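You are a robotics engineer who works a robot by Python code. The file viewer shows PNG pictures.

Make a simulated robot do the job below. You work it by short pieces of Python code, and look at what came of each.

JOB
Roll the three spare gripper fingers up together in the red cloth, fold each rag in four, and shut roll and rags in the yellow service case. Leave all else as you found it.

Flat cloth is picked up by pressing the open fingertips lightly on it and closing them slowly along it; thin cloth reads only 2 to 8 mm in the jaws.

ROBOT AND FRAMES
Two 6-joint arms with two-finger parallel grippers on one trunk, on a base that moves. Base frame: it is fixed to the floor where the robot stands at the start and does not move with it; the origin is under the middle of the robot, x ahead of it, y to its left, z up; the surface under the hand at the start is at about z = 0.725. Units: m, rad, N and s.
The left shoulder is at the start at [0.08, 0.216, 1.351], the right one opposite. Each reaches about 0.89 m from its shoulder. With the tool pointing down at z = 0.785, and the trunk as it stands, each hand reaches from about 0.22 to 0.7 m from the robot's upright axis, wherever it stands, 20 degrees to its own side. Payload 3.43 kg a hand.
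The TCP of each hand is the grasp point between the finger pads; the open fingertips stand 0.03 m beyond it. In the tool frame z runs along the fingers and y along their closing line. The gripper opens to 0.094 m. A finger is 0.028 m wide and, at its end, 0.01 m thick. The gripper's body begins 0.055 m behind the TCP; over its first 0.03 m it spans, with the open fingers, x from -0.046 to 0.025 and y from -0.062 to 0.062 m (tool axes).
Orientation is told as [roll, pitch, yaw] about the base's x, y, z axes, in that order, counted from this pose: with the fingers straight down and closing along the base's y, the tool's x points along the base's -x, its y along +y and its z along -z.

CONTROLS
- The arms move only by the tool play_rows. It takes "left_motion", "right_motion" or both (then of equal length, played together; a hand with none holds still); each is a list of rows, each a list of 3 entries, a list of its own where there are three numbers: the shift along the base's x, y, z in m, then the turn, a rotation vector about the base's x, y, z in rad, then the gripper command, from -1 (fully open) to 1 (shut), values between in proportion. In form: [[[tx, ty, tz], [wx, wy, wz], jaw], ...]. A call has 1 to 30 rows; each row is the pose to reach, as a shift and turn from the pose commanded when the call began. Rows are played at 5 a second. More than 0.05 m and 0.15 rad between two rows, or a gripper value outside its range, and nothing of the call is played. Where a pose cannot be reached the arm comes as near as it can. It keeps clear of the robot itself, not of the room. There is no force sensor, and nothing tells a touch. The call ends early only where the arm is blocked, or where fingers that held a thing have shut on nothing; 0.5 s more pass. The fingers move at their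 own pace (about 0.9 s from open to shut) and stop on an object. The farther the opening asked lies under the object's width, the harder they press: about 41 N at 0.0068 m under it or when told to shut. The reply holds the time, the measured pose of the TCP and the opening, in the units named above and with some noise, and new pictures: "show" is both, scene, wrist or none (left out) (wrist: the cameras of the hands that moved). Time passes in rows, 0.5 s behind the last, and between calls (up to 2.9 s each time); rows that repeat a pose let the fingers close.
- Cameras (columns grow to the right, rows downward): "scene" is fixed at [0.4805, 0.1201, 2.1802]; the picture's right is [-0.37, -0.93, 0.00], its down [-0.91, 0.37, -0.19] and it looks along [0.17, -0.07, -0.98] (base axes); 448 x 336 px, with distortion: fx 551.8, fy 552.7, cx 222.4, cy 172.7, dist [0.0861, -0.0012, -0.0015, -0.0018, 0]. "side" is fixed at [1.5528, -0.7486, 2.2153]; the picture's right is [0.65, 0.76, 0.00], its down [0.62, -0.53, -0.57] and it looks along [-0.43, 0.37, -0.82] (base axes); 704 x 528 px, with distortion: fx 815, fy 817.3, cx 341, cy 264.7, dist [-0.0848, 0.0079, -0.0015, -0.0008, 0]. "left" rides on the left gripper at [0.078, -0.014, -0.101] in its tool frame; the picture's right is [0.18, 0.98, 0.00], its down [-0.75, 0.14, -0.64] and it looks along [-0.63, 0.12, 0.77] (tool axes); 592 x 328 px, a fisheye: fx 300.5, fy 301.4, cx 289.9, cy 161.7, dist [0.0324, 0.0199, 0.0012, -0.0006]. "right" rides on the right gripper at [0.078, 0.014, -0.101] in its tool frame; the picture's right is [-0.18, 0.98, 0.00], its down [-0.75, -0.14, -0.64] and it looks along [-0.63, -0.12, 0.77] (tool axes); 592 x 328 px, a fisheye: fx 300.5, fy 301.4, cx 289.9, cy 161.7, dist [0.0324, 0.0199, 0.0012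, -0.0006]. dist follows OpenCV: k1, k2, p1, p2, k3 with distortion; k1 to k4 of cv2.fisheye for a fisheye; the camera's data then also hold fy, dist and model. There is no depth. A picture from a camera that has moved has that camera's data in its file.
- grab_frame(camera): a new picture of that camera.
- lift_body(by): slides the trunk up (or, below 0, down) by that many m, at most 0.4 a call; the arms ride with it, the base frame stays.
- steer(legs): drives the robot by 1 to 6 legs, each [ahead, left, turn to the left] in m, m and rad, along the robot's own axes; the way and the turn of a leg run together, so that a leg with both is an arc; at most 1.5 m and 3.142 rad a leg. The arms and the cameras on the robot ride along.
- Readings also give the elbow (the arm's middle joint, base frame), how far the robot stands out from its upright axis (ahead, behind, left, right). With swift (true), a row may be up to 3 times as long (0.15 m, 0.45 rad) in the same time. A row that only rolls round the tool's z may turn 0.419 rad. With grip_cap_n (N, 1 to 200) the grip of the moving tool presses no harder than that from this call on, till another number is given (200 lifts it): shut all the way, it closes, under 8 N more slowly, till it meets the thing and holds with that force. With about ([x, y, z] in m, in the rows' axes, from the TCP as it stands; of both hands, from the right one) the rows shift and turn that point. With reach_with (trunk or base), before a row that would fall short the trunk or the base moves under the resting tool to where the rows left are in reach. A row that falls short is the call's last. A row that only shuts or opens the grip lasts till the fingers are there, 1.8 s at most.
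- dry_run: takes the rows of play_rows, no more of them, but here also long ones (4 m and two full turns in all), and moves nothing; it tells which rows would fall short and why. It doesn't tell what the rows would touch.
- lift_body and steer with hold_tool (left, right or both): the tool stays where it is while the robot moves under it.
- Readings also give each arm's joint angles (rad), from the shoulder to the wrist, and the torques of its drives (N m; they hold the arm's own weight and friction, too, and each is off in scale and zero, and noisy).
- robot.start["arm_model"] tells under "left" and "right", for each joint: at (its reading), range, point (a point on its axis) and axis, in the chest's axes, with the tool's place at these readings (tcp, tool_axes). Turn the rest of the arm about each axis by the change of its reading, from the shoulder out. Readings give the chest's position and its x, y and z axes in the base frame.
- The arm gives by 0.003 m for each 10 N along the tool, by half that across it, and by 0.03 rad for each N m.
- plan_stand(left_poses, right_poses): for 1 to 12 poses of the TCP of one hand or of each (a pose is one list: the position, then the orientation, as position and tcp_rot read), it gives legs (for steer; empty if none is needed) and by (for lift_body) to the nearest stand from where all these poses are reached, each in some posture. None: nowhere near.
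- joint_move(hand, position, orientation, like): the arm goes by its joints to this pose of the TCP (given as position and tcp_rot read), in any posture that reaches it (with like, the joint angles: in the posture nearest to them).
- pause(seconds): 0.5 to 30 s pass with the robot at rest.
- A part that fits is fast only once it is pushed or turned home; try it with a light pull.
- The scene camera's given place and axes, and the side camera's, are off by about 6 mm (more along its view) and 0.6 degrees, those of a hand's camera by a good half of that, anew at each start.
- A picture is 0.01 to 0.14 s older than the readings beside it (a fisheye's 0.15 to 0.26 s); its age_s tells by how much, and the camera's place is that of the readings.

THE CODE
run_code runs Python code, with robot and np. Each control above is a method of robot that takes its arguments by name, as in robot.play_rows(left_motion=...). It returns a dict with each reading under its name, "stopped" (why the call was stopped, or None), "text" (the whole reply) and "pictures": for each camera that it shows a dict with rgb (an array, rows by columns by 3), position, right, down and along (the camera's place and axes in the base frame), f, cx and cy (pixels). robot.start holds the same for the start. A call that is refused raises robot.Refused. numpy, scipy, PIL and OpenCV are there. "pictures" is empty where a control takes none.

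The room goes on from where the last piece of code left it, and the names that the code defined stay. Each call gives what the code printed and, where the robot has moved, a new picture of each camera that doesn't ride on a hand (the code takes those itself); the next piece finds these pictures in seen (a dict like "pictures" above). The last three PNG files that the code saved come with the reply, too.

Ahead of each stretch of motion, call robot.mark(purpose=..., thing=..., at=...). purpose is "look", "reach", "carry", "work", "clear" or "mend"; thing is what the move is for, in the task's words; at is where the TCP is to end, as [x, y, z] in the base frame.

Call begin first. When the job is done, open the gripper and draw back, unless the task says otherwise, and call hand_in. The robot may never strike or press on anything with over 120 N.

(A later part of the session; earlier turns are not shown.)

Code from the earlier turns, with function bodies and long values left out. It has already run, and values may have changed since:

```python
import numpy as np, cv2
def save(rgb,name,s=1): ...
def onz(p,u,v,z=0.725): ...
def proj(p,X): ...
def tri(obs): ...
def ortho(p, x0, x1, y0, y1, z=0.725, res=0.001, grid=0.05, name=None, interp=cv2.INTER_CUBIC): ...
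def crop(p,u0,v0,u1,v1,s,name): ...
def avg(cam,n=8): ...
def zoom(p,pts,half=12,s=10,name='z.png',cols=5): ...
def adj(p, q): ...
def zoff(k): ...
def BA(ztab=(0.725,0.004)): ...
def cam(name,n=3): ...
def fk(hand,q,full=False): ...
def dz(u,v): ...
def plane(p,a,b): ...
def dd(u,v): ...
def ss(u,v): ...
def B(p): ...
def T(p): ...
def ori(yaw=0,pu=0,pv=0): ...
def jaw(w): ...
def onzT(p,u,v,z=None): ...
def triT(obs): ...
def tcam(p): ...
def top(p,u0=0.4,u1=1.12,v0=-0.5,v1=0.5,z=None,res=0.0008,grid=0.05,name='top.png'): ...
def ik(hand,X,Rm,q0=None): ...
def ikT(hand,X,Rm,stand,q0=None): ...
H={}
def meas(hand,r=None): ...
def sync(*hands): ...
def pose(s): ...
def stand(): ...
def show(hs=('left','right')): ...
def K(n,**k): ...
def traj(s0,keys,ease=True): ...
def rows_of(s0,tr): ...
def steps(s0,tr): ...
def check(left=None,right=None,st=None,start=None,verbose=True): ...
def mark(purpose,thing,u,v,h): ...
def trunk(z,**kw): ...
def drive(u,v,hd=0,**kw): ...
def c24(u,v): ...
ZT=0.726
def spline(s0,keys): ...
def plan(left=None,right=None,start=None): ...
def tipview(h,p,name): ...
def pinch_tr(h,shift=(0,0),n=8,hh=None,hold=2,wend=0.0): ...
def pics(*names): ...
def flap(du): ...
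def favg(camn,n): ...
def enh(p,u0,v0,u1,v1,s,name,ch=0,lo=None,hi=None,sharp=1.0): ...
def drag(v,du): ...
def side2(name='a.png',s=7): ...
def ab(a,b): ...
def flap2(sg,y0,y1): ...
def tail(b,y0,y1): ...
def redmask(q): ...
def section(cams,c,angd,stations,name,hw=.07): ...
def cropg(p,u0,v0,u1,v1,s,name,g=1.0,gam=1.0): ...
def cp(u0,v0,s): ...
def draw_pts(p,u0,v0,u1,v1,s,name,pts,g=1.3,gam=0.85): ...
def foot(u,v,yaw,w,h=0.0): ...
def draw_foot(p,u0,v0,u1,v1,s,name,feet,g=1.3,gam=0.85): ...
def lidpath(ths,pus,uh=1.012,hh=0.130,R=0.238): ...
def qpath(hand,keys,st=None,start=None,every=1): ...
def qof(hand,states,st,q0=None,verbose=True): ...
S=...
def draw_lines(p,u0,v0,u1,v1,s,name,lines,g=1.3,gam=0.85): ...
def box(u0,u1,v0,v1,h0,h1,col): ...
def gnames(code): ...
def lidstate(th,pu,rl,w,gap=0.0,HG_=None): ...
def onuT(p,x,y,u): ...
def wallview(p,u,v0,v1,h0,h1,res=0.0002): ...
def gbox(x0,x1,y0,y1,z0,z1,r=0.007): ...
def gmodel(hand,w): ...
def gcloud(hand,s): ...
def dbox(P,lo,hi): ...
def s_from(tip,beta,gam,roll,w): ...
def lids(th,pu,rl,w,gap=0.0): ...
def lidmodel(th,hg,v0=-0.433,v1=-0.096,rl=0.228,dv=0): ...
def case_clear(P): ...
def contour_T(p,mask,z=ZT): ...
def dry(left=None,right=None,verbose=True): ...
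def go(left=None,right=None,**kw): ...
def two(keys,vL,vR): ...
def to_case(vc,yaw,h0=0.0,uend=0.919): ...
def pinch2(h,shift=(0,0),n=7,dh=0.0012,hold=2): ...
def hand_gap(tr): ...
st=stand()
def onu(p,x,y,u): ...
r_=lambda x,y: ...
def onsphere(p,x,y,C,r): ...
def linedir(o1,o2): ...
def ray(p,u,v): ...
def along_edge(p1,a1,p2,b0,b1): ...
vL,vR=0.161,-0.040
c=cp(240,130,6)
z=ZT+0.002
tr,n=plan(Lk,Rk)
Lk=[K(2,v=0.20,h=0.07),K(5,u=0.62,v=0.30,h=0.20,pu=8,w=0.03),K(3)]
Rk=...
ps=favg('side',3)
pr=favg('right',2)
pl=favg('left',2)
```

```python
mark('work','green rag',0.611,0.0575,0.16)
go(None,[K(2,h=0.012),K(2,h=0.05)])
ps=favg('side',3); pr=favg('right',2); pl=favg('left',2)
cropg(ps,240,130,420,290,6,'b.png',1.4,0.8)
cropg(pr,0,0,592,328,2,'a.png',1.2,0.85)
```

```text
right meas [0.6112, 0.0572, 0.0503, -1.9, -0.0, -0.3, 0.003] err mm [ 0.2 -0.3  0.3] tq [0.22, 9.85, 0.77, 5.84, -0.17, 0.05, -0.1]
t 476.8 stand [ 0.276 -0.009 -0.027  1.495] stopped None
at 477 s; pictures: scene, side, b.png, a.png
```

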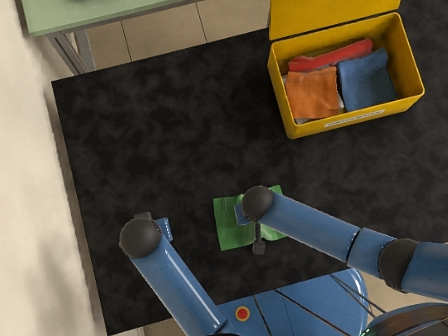

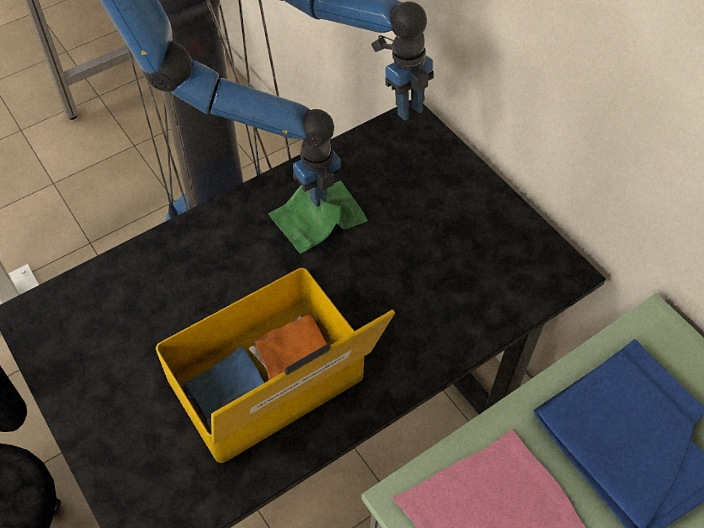

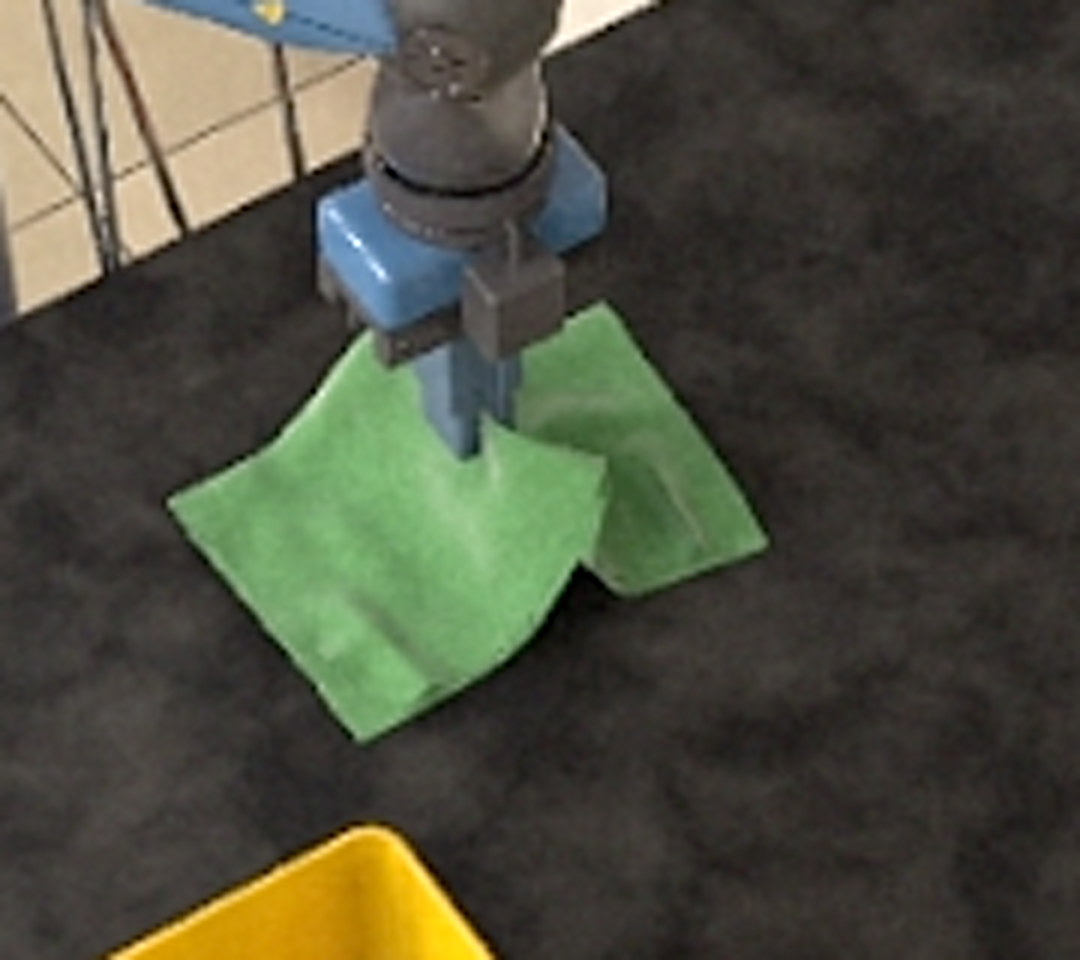

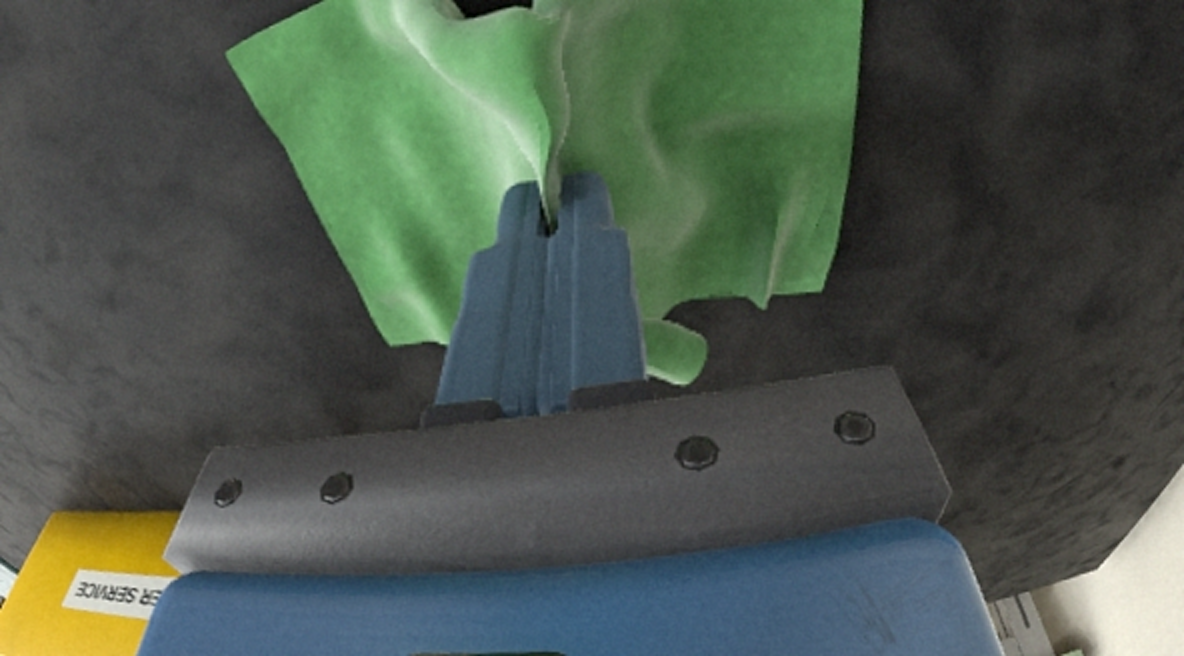

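```python
go(None,[K(5,h=0.135,pu=1),K(2,h=0.175,v=0.05,pu=3)])
ps=favg('side',3); pr=favg('right',2); pl=favg('left',2)
cropg(ps,240,110,420,290,6,'b.png',1.4,0.8)
cropg(pr,0,0,592,328,2,'a.png',1.2,0.85)
cropg(pl,0,0,592,328,2,'c.png',1.2,0.85)
```

```text
right meas [0.6105, 0.0492, 0.175, -1.9, 2.9, -0.2, 0.003] err mm [-0.5 -0.8  0. ] tq [-0.29, 8.73, 0.67, 6.6, -0.26, 0.12, -0.08]
t 478.6 stand [ 0.275 -0.009 -0.027  1.495] stopped None
at 480 s; pictures: scene, side, b.png, a.png, c.png
```

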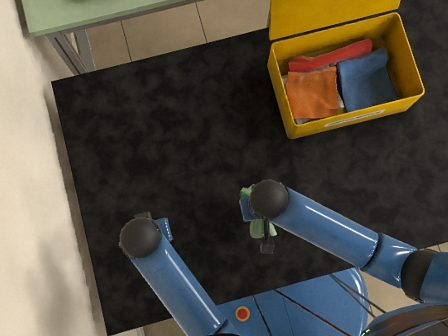

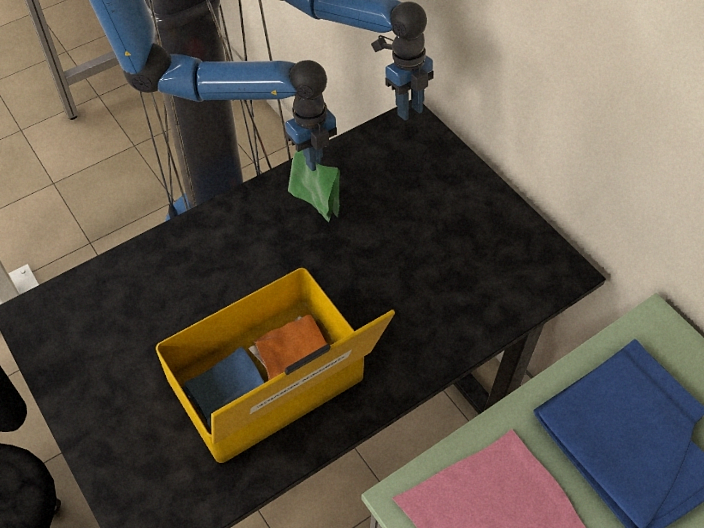

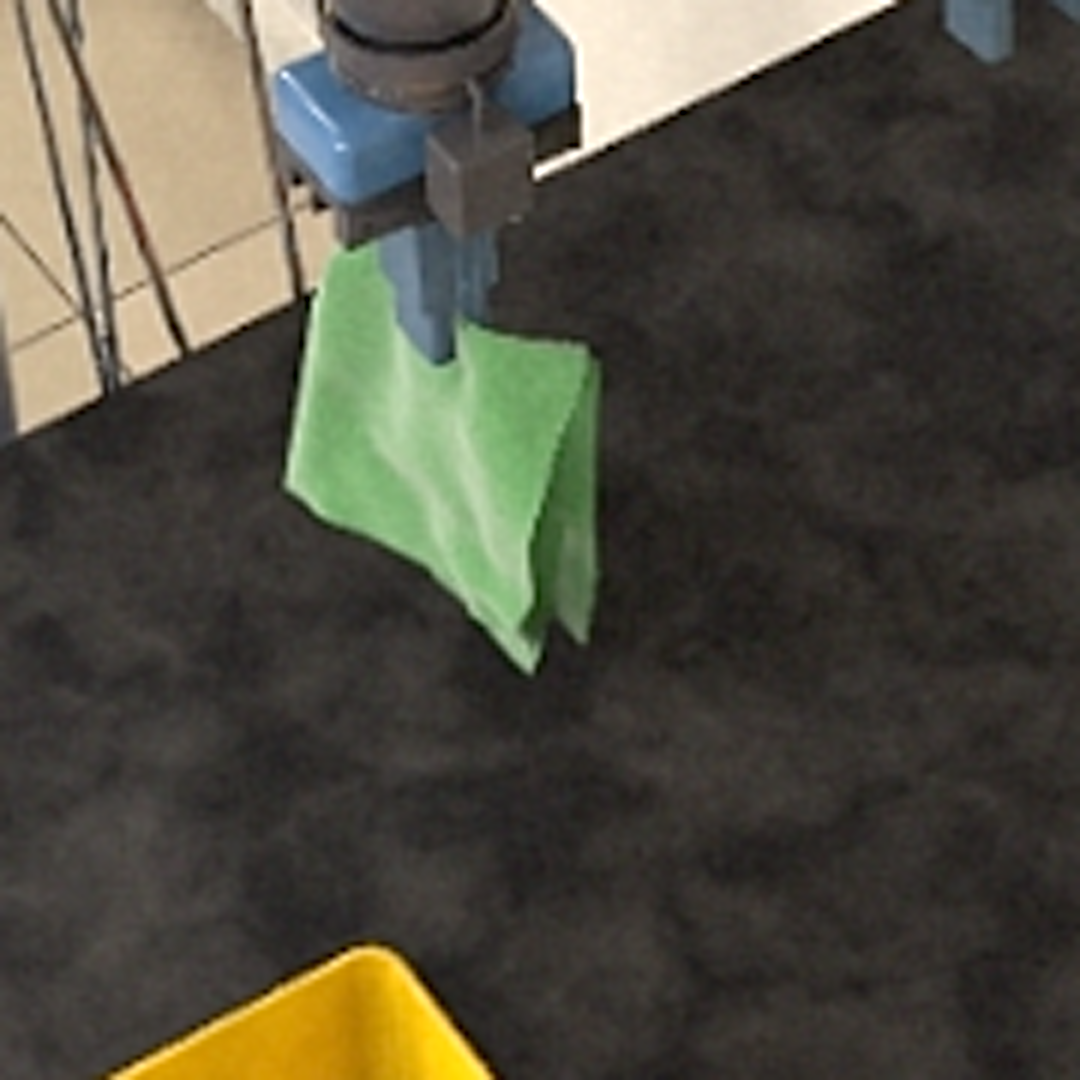

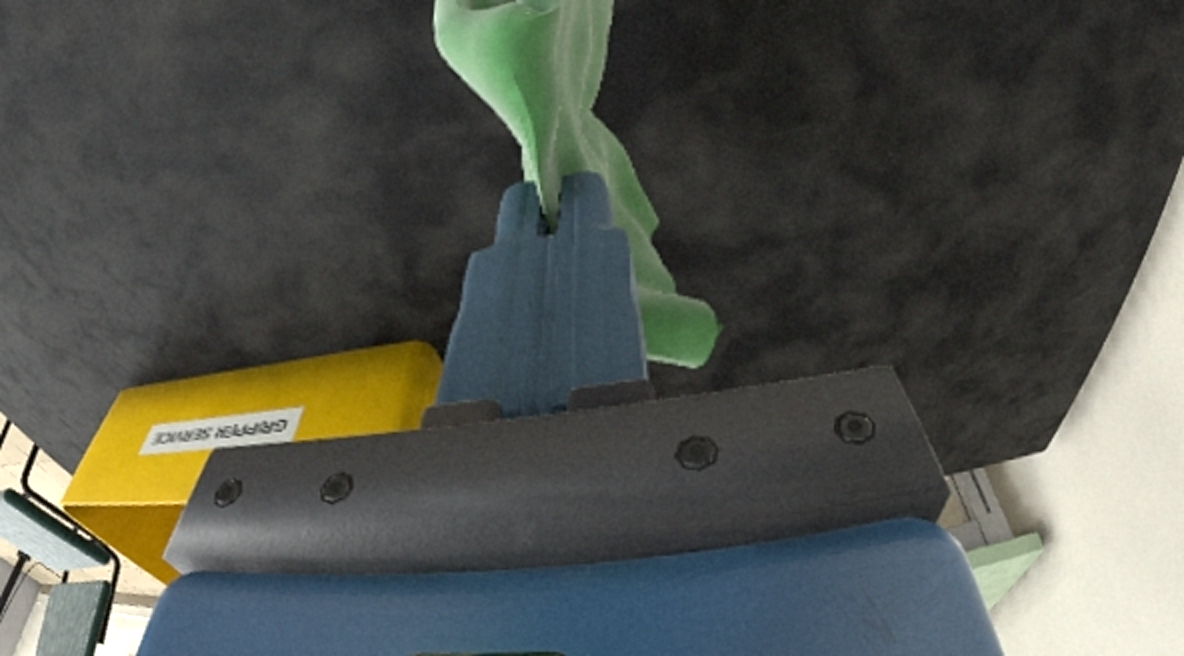

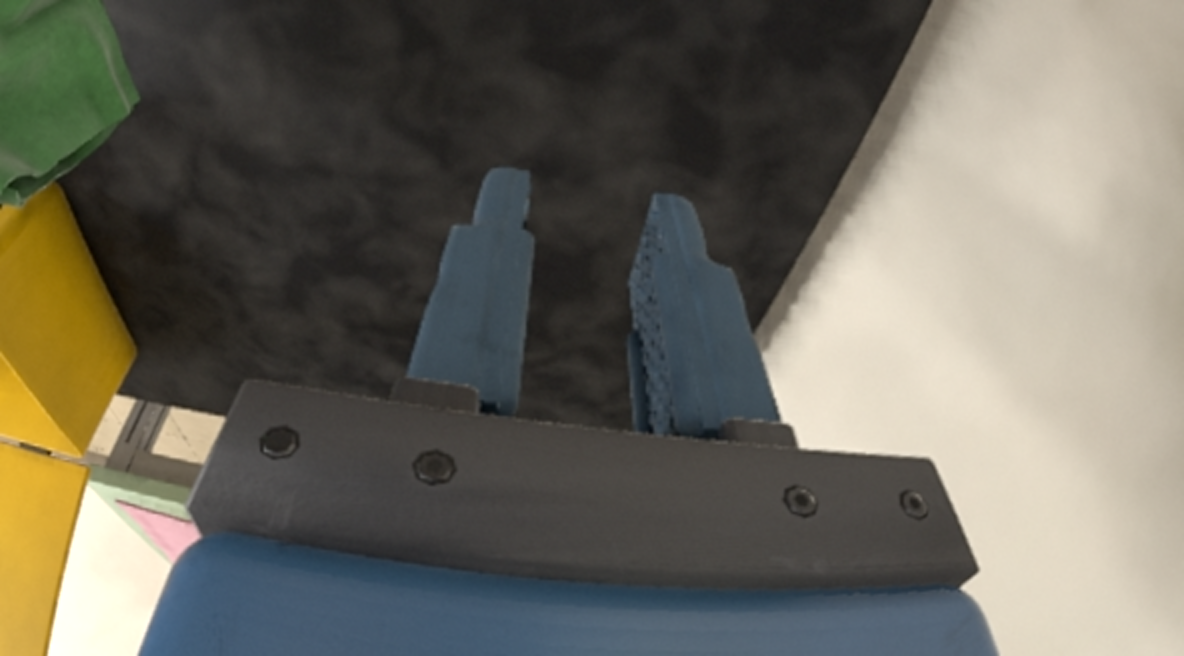

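```python
pc=favg('scene',8); ps=favg('side',8)
top(pc,0.76,1.05,-0.47,-0.07,z=ZT+0.015,res=0.0004,grid=0.05,name='a.png')
cropg(ps,150,260,400,470,5,'b.png',1.6,0.8)
cropg(pc,260,0,440,150,6,'c.png',1.3,0.85)
```

```text
at 480 s; pictures: a.png, b.png, c.png
```

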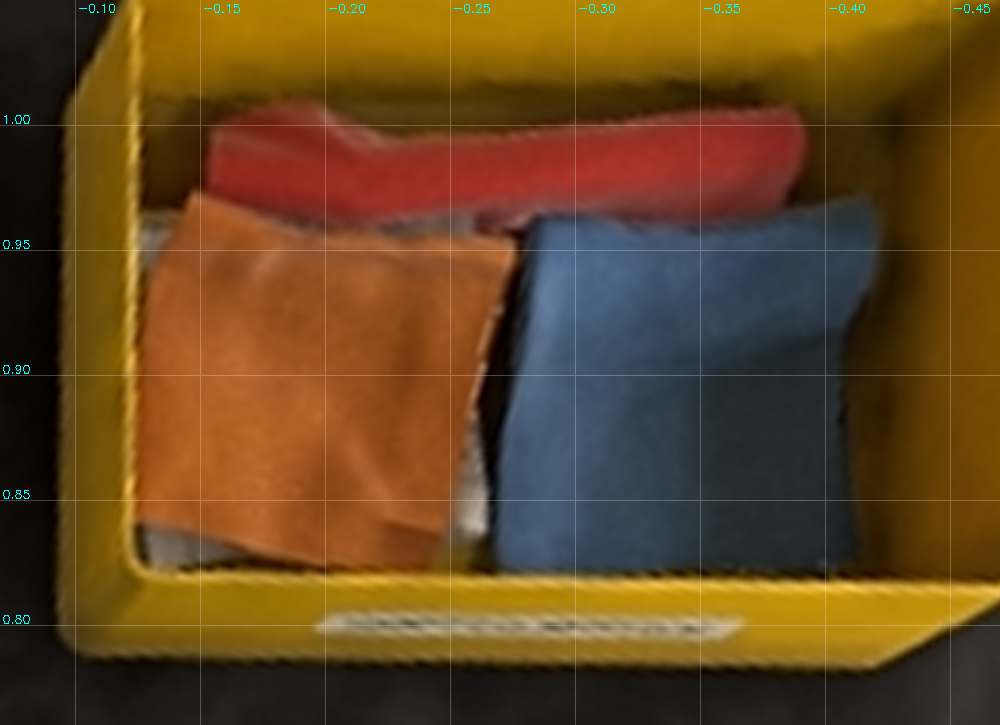

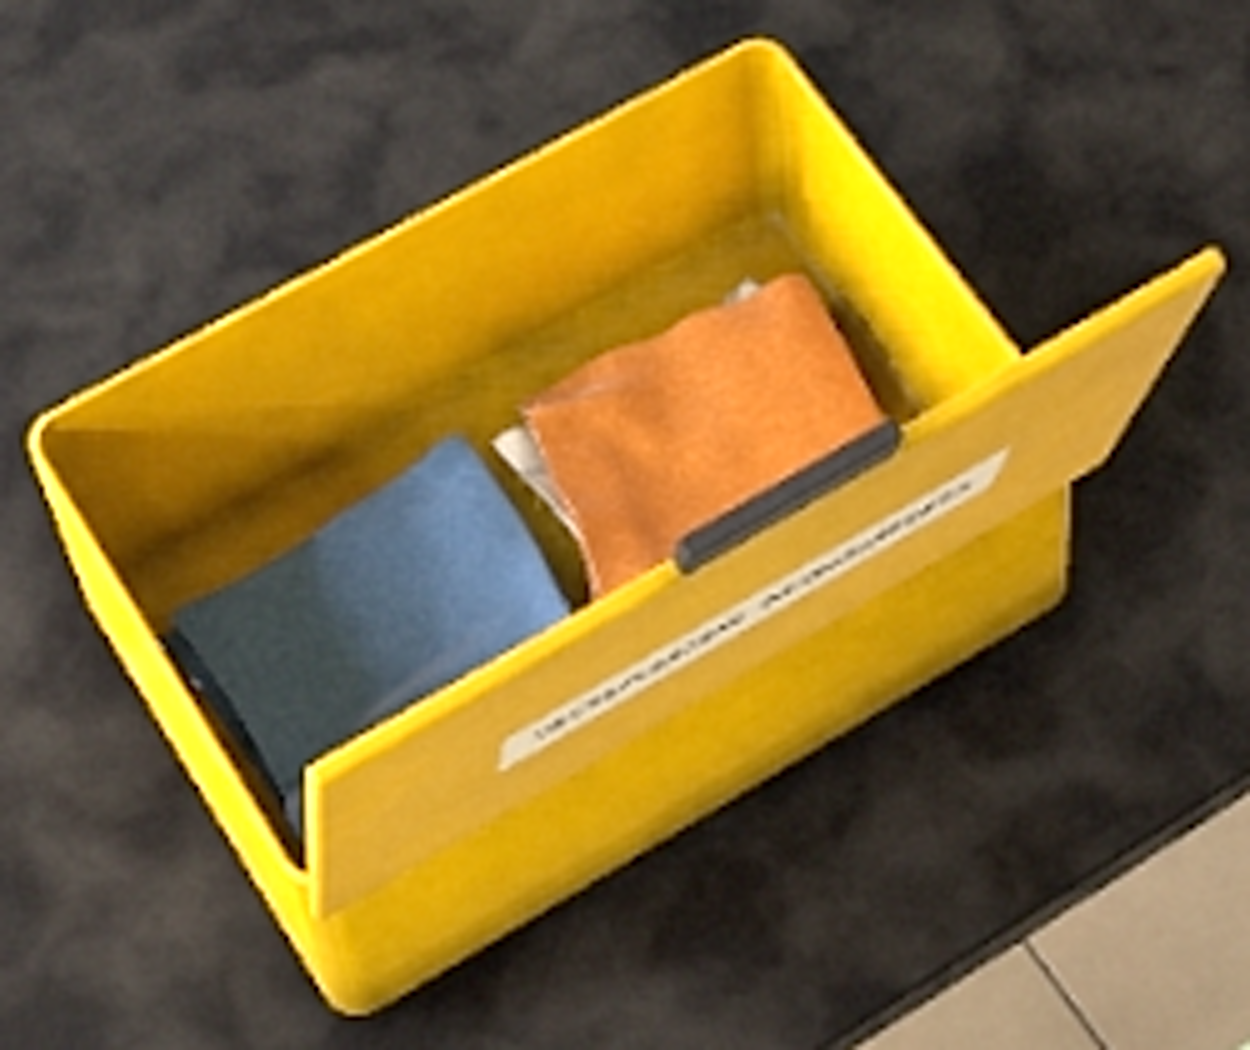

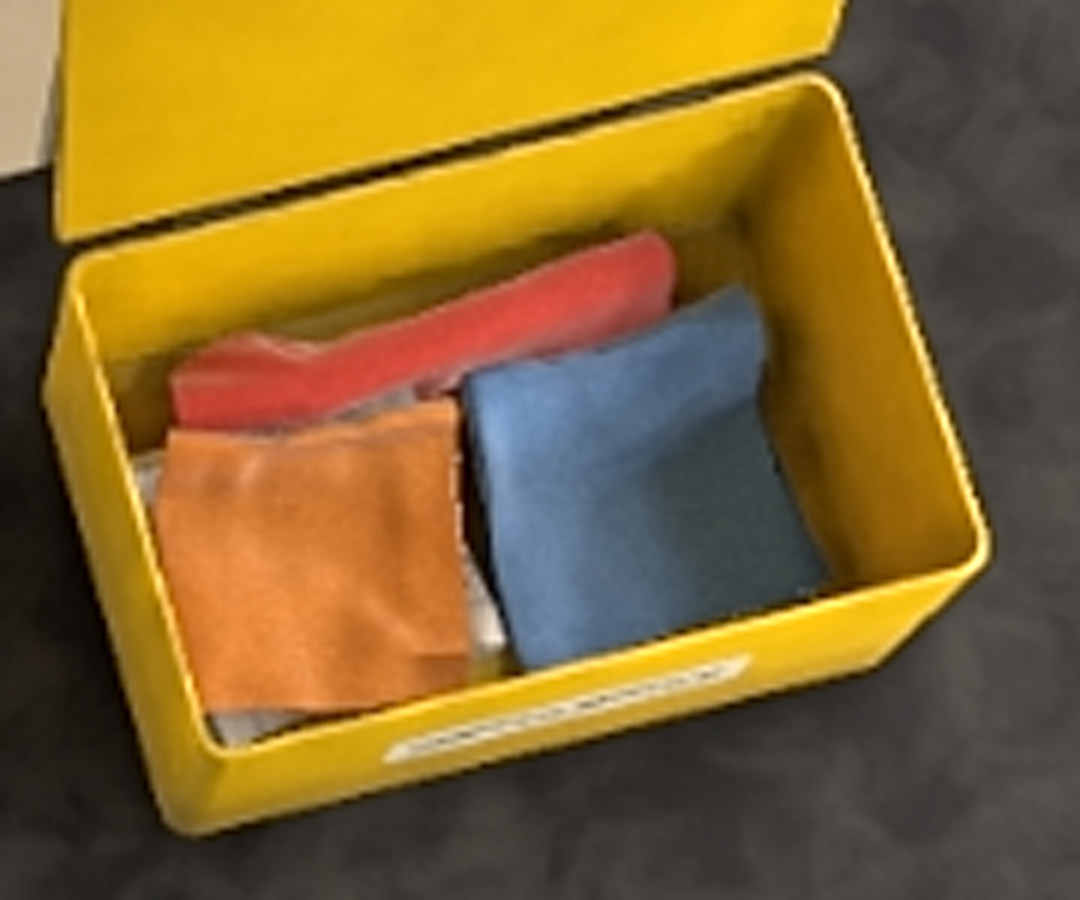

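```python
Rk=[K(4,u=0.645,v=-0.06,h=0.255,yaw=-28,pu=11),K(5,u=0.73,v=-0.24,h=0.292,yaw=-66,pu=18),K(4,u=0.83,v=-0.335,h=0.292,yaw=-87,pu=20),K(2,u=0.848,v=-0.345,h=0.288,yaw=-90,pu=20)]
check(None,Rk);print(dry(None,Rk,False))
st=stand().copy();print(st)
S=np.array([[0.848,-0.345,0.168,-90,20,0,0],[0.80,-0.345,0.148,-90,3,0,0],[0.812,-0.345,0.128,-90,3,0,0],[0.827,-0.345,0.116,-90,4,0,0],[0.864,-0.345,0.10,-90,7,0,0],[0.902,-0.345,0.08,-90,11,0,0],[0.93,-0.345,0.06,-90,15,0,0],[0.941,-0.345,0.047,-90,17,0,0]])
st2=np.array(st);st2[3]=1.375
try:
    print(qof('right',S,st2))
except Exception as e: print(e)
for s in S: print(case_clear(np.vstack(gcloud('right',s))))
```

```text
right rows 15 step 0.043 0.143 unreach [] 0.0 elbowq 1.71..2.19 wristq -1.78 roll 0.92..1.31 elbow zmin 1.13 vmax -0.20
True
Traceback (most recent call last):
  File "code242", line 3, in <module>
    st=stand().copy();print(st)
       ^^^^^^^^^^^^
AttributeError: 'tuple' object has no attribute 'copy'
at 480 s; pictures: scene, side
```

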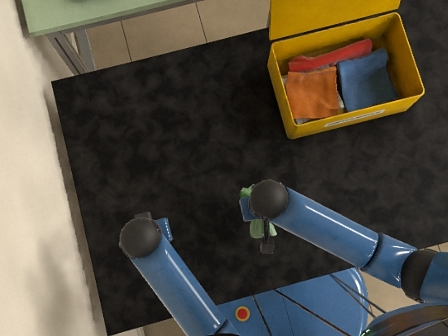

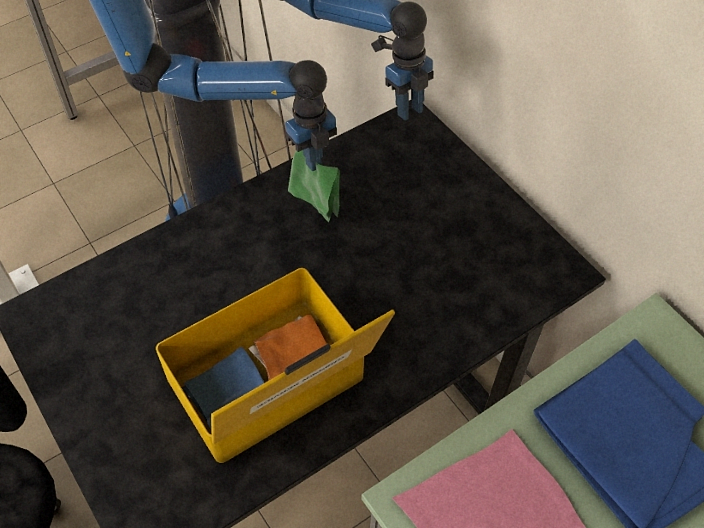

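```python
st=stand();print(st)
S=np.array([[0.848,-0.345,0.168,-90,20,0,0],[0.80,-0.345,0.148,-90,3,0,0],[0.812,-0.345,0.128,-90,3,0,0],[0.827,-0.345,0.116,-90,4,0,0],[0.864,-0.345,0.10,-90,7,0,0],[0.902,-0.345,0.08,-90,11,0,0],[0.93,-0.345,0.06,-90,15,0,0],[0.941,-0.345,0.047,-90,17,0,0]])
st2=tuple(list(st[:3])+[1.375])
try:
    o=qof('right',S,st2);print(o)
except Exception as e: print(e)
for s in S: print(case_clear(np.vstack(gcloud('right',s))))
```

```text
(np.float64(0.2754760805051602), np.float64(-0.00922654157929693), np.float64(-0.026904374445633733), np.float64(1.4947))
[  0.848  -0.345   0.168 -90.     20.      0.   ] q [ 0.28  0.24  1.71  0.1  -1.61  1.31] e0.000 el [ 0.47 -0.26  1.03] wr [ 0.77 -0.35  1.11]
[  0.8    -0.345   0.148 -90.      3.      0.   ] q [ 0.27  0.28  1.63  0.01 -1.86  1.3 ] e0.000 el [ 0.49 -0.26  1.04] wr [ 0.79 -0.35  1.11]
[  0.812  -0.345   0.128 -90.      3.      0.   ] q [ 0.26  0.31  1.53  0.01 -1.79  1.31] e0.000 el [ 0.49 -0.26  1.04] wr [ 0.8  -0.35  1.09]
[  0.827  -0.345   0.116 -90.      4.      0.   ] q [ 0.26  0.33  1.46  0.02 -1.72  1.32] e0.000 el [ 0.5  -0.26  1.04] wr [ 0.81 -0.35  1.08]
[  0.864  -0.345   0.1   -90.      7.      0.   ] q [ 0.24  0.4   1.3   0.03 -1.58  1.33] e0.000 el [ 0.53 -0.27  1.06] wr [ 0.84 -0.35  1.06]
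[ 9.02e-01 -3.45e-01  8.00e-02 -9.00e+01  1.10e+01  0.00e+00] q [ 0.23  0.47  1.11  0.05 -1.4   1.33] e0.000 el [ 0.55 -0.27  1.07] wr [ 0.86 -0.35  1.04]
[ 9.30e-01 -3.45e-01  6.00e-02 -9.00e+01  1.50e+01  0.00e+00] q [ 0.23  0.53  0.94  0.06 -1.22  1.33] e0.000 el [ 0.57 -0.27  1.08] wr [ 0.87 -0.35  1.01]
[ 9.41e-01 -3.45e-01  4.70e-02 -9.00e+01  1.70e+01  0.00e+00] q [ 0.23  0.56  0.84  0.07 -1.11  1.32] e0.000 el [ 0.57 -0.28  1.09] wr [ 0.87 -0.35  1.  ]
[(array([ 0.28299261,  0.2363465 ,  0.        ,  1.71363729,  0.09591915,
       -1.61392449,  1.30771603]), 1.9186540155523833e-08, array([ 0.47121578, -0.25868427,  1.03152485]), array([ 0.76761096, -0.34505699,  1.11482267])), (array([ 0.27048066,  0.2840447 ,  0.        ,  1.62628656,  0.01462097,
       -1.86016202,  1.30434915]), 4.419629801777131e-12, array([ 0.4872855 , -0.26158011,  1.03768349]), array([ 0.78768592, -0.34505695,  1.10867724])), (array([ 0.26350718,  0.30550589,  0.        ,  1.53152989,  0.01398736,
       -1.7867792 ,  1.31013996]), 2.8082259105557158e-09, array([ 0.49449969, -0.26254015,  1.04070583]), array([ 0.79968588, -0.34505704,  1.08867724])), (array([ 0.25746613,  0.33110499,  0.        ,  1.45531292,  0.01800145,
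       -1.71919725,  1.31610003]), 2.2527638576759245e-11, array([ 0.50295735, -0.26387047,  1.04451225]), array([ 0.81059205, -0.34505713,  1.07642658])), (array([ 0.24470909,  0.39998193,  0.        ,  1.29717202,  0.02960175,
       -1.57891172,  1.32758831]), 7.255317007675535e-14, array([ 0.52516869, -0.26742034,  1.05582223]), array([ 0.83534554, -0.3450573 ,  1.05924658])), (array([ 0.23445796,  0.47302981,  0.        ,  1.11068575,  0.04512951,
       -1.39736932,  1.33221145]), 1.0255879634467903e-12, array([ 0.54780954, -0.27099459,  1.06947068]), array([ 0.85714486, -0.34505737,  1.03667956])), (array([ 0.22915968,  0.53119128,  0.        ,  0.93929806,  0.06289103,
       -1.2162259 ,  1.32684214]), 2.678578780118183e-13, array([ 0.56502965, -0.27394396,  1.08150757]), array([ 0.86916276, -0.34505729,  1.01298871])), (array([ 0.22782531,  0.56088696,  0.        ,  0.83922741,  0.0738999 ,
       -1.11208234,  1.31935369]), 1.4110409330451768e-08, array([ 0.57349599, -0.27561682,  1.08803898]), array([ 0.87227805, -0.34505717,  0.99772726]))]
0.05523474872176695
0.015476640437570549
0.007956369591739057
0.014905070272116972
0.044646576569440405
0.04415932963157854
0.03732664499431289
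0.03700000000000003
at 480 s; pictures: none, as the robot has not moved
```

```python
mark('carry','green rag',0.94,-0.343,0.047)
Rk=[K(4,u=0.645,v=-0.06,h=0.255,yaw=-28,pu=11),K(5,u=0.73,v=-0.24,h=0.292,yaw=-66,pu=18),K(4,u=0.83,v=-0.333,h=0.292,yaw=-87,pu=19),K(2,u=0.848,v=-0.343,h=0.288,yaw=-90,pu=18)]
go(None,Rk)
ps=favg('side',3); pr=favg('right',2)
cropg(ps,130,220,380,470,4,'b.png',1.5,0.8)
cropg(pr,0,0,592,328,2,'a.png',1.2,0.85)
```

```text
right meas [0.8487, -0.3436, 0.2875, -89.8, 17.9, -0.0, 0.003] err mm [ 0.7 -0.6 -0.5] tq [-0.27, 11.74, 0.68, 7.32, -0.16, 0.36, -0.01]
t 483.2 stand [ 0.276 -0.009 -0.027  1.495] stopped None
at 484 s; pictures: scene, side, b.png, a.png
```

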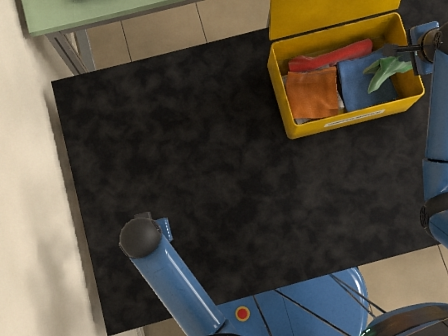

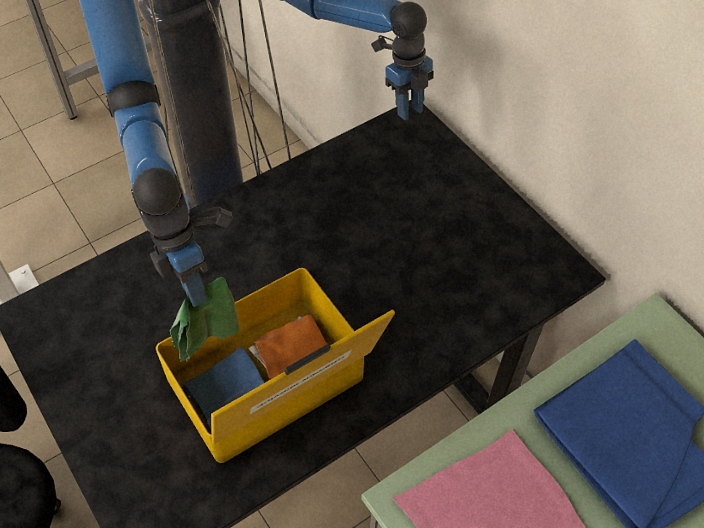

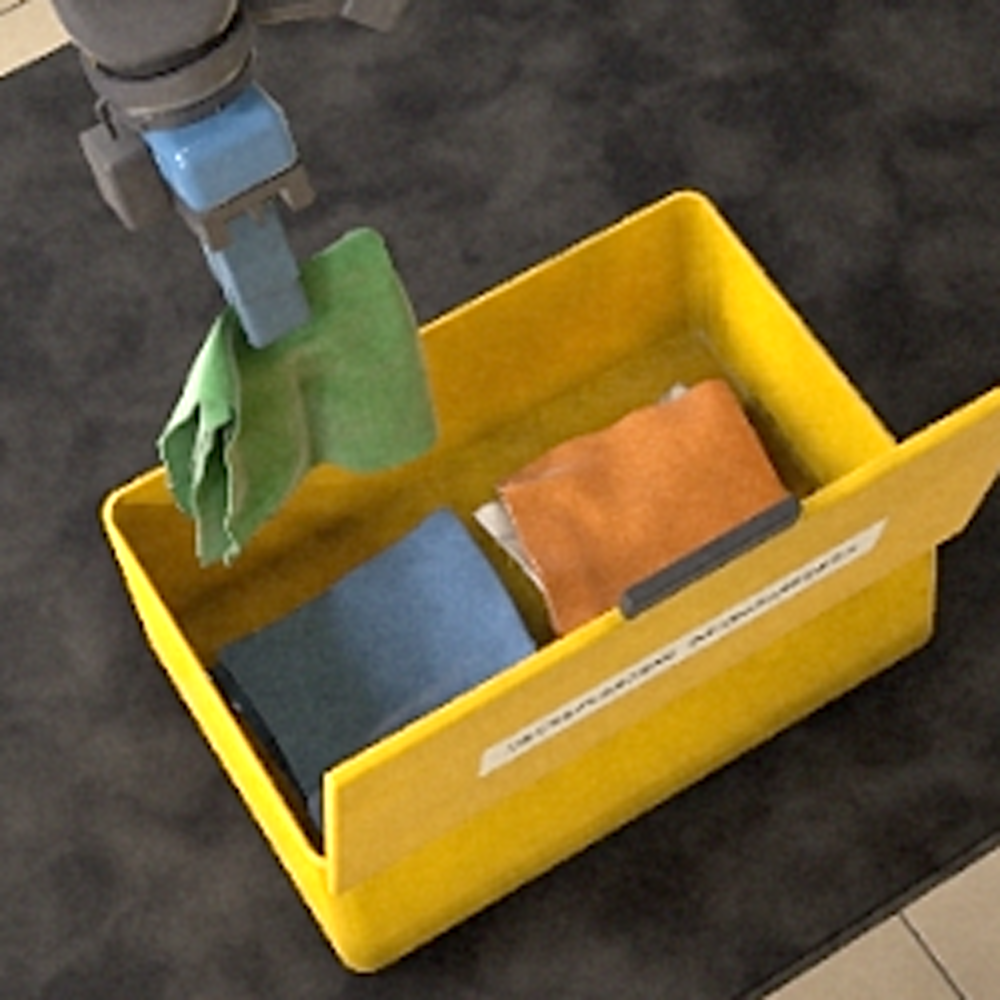

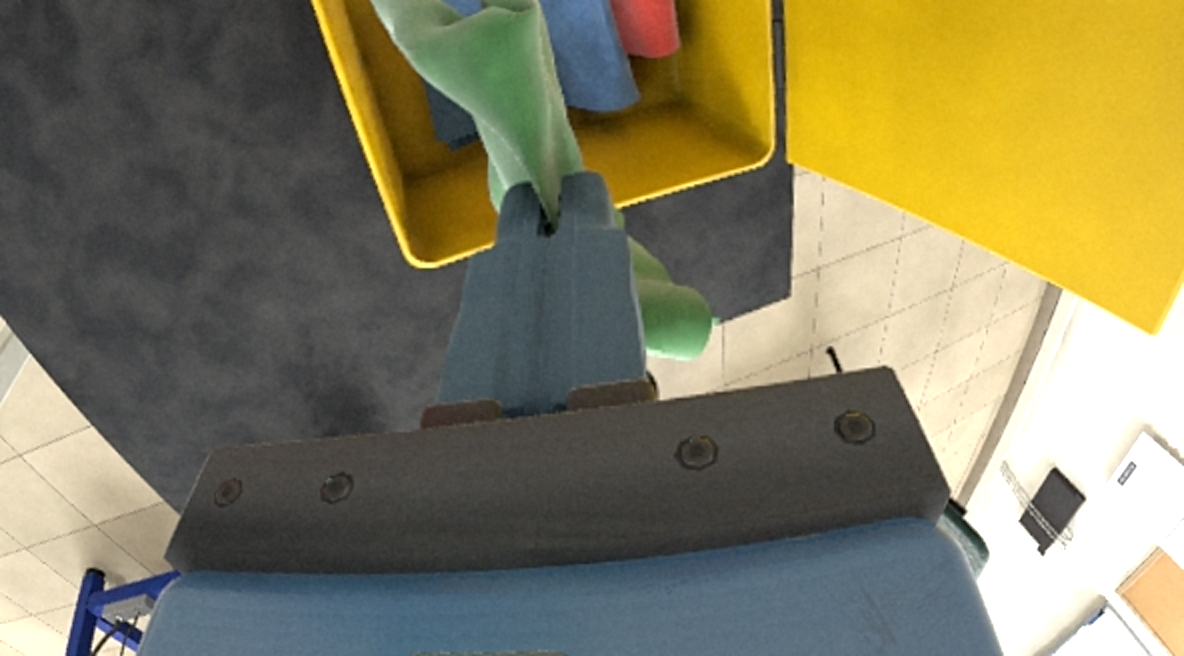

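```python
trunk(1.38)
print(H)
go(None,[K(3,u=0.803,v=-0.343,h=0.152,pu=3,pv=0,yaw=-90,w=0.0),K(1)])
ps=favg('side',3); pr=favg('right',2); pc=favg('scene',3)
cropg(ps,130,220,380,470,4,'b.png',1.5,0.8)
cropg(pr,0,0,592,328,2,'a.png',1.2,0.85)
cropg(pc,280,0,448,150,6,'c.png',1.3,0.85)
```

```text
left meas [0.6209, 0.3, 0.0861, 0.2, 7.8, 0.0, 0.0295] err mm [0. 0. 0.] tq [0.07, 3.59, -0.15, 6.8, 0.04, 0.18, -0.02]
right meas [0.8485, -0.343, 0.1741, -89.8, 18.0, -0.0, 0.003] err mm [0. 0. 0.] tq [0.25, 11.7, 0.8, 6.85, -0.06, 0.44, -0.08]
t 485.7 stand [ 0.276 -0.009 -0.027  1.38 ] stopped None
{'left': array([0.62087242, 0.30001245, 0.08607701, 0.22664737, 7.79216505,
       0.03082396, 0.03      ]), 'right': array([ 8.48470972e-01, -3.43004014e-01,  1.74066885e-01, -8.97668821e+01,
        1.79911755e+01, -4.32967968e-02,  0.00000000e+00])}
right meas [0.8027, -0.3434, 0.1514, -90.3, 2.9, -0.1, 0.003] err mm [-0.3 -0.4 -0.6] tq [-0.25, 12.71, 0.72, 6.4, -0.27, -0.12, -0.1]
t 487.7 stand [ 0.276 -0.009 -0.021  1.38 ] stopped None
at 488 s; pictures: scene, side, b.png, a.png, c.png
```

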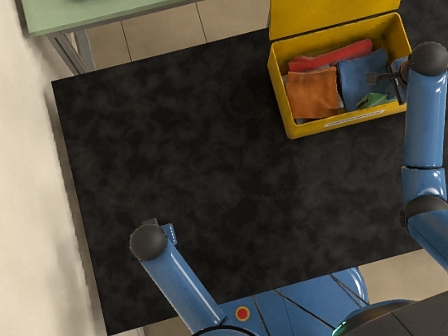

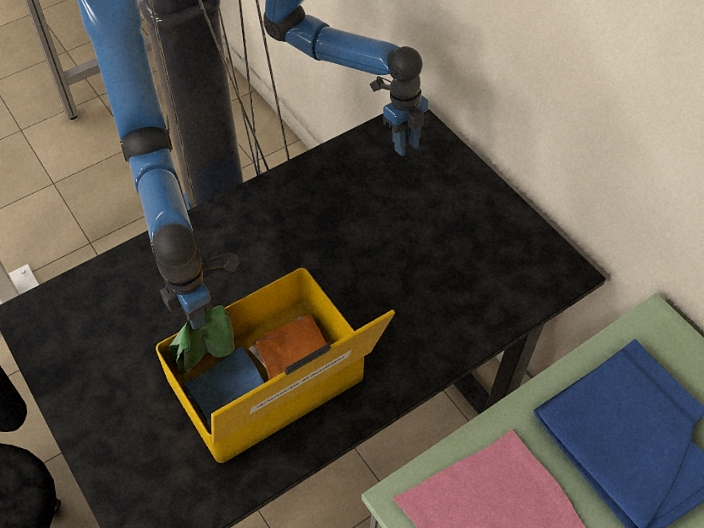

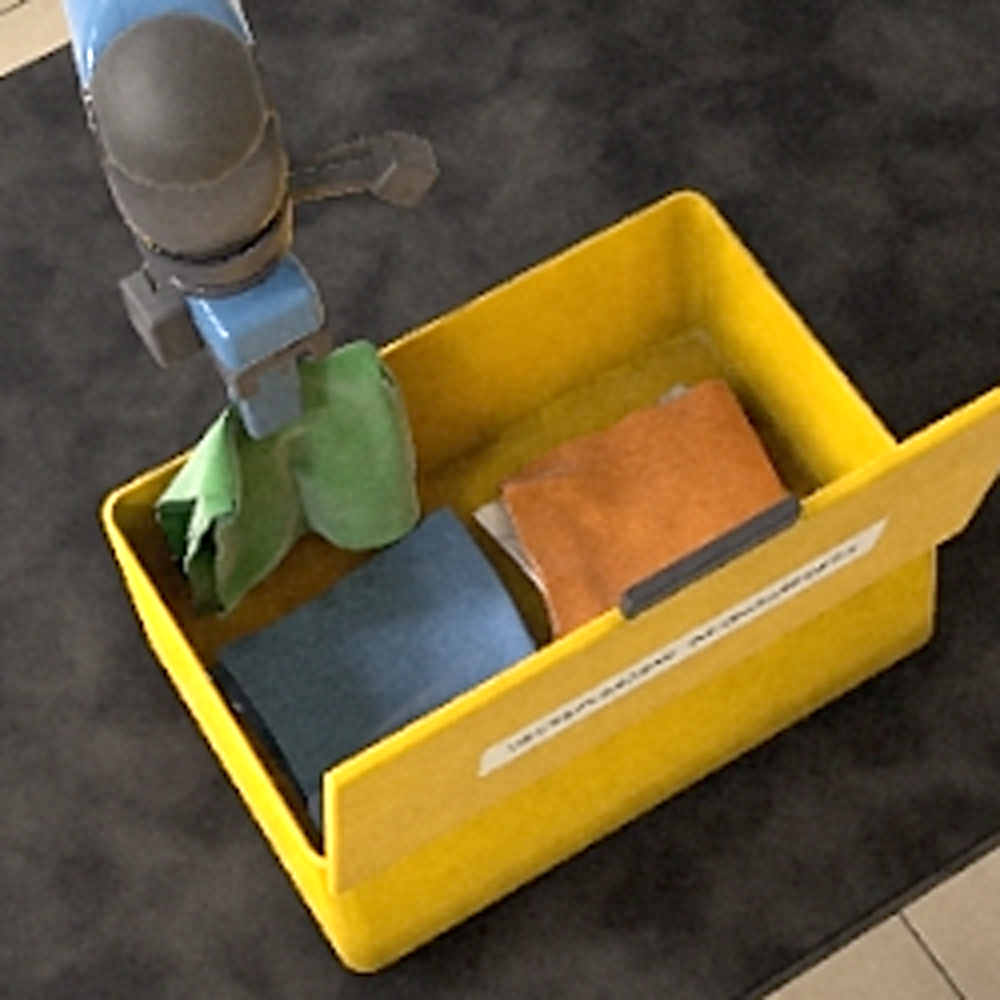

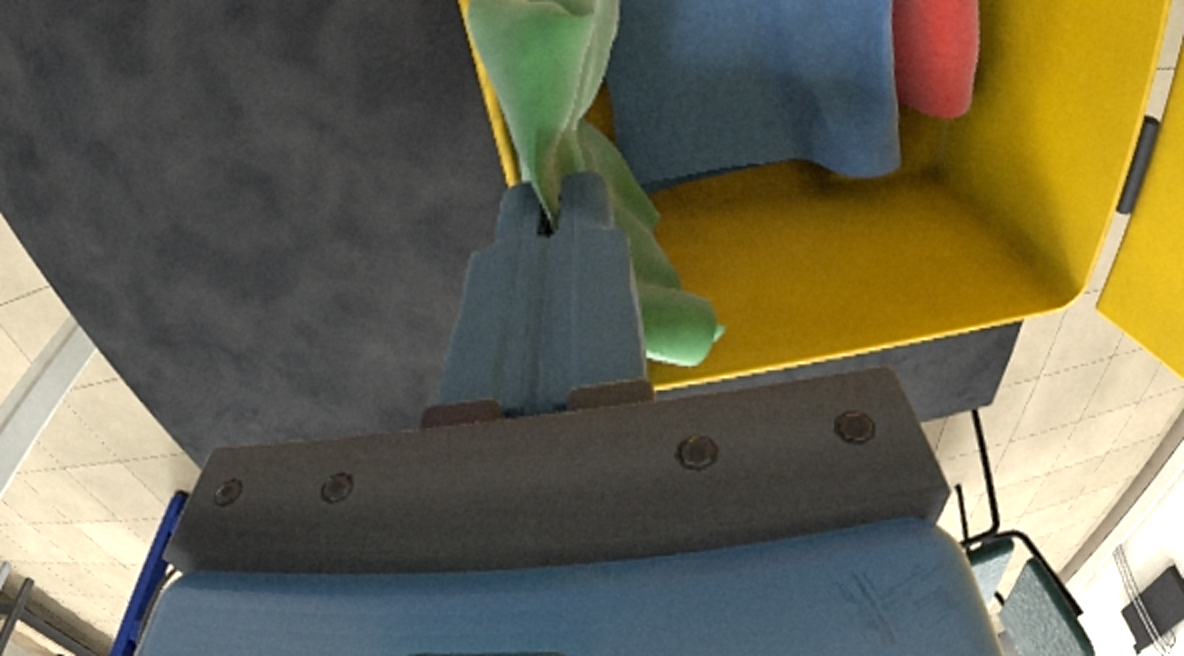

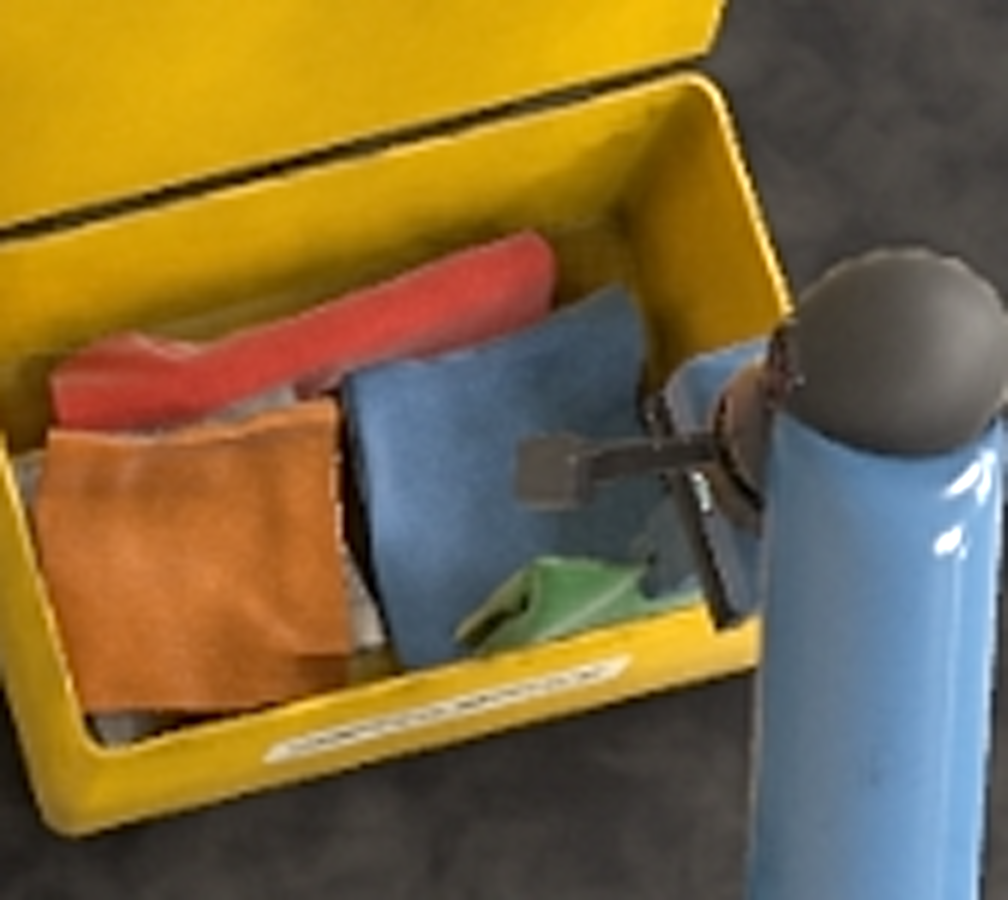

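```python
go(None,[K(2,u=0.812,h=0.131,pu=3),K(1,u=0.828,h=0.119,pu=4),K(2,u=0.866,h=0.102,pu=7),K(2,u=0.895,h=0.087,pu=10)])
ps=favg('side',3); pr=favg('right',2); pc=favg('scene',3)
cropg(ps,140,280,320,460,6,'b.png',1.7,0.8)
cropg(pr,0,0,592,328,2,'a.png',1.2,0.85)
cropg(pc,280,0,448,150,6,'c.png',1.3,0.85)
```

```text
right meas [0.8948, -0.3433, 0.086, -90.0, 10.2, -0.1, 0.003] err mm [-0.2 -0.3 -1. ] tq [0.37, 14.84, 0.81, 7.11, -0.13, 0.15, -0.08]
t 489.9 stand [ 0.276 -0.009 -0.027  1.38 ] stopped None
at 490 s; pictures: scene, side, b.png, a.png, c.png
```

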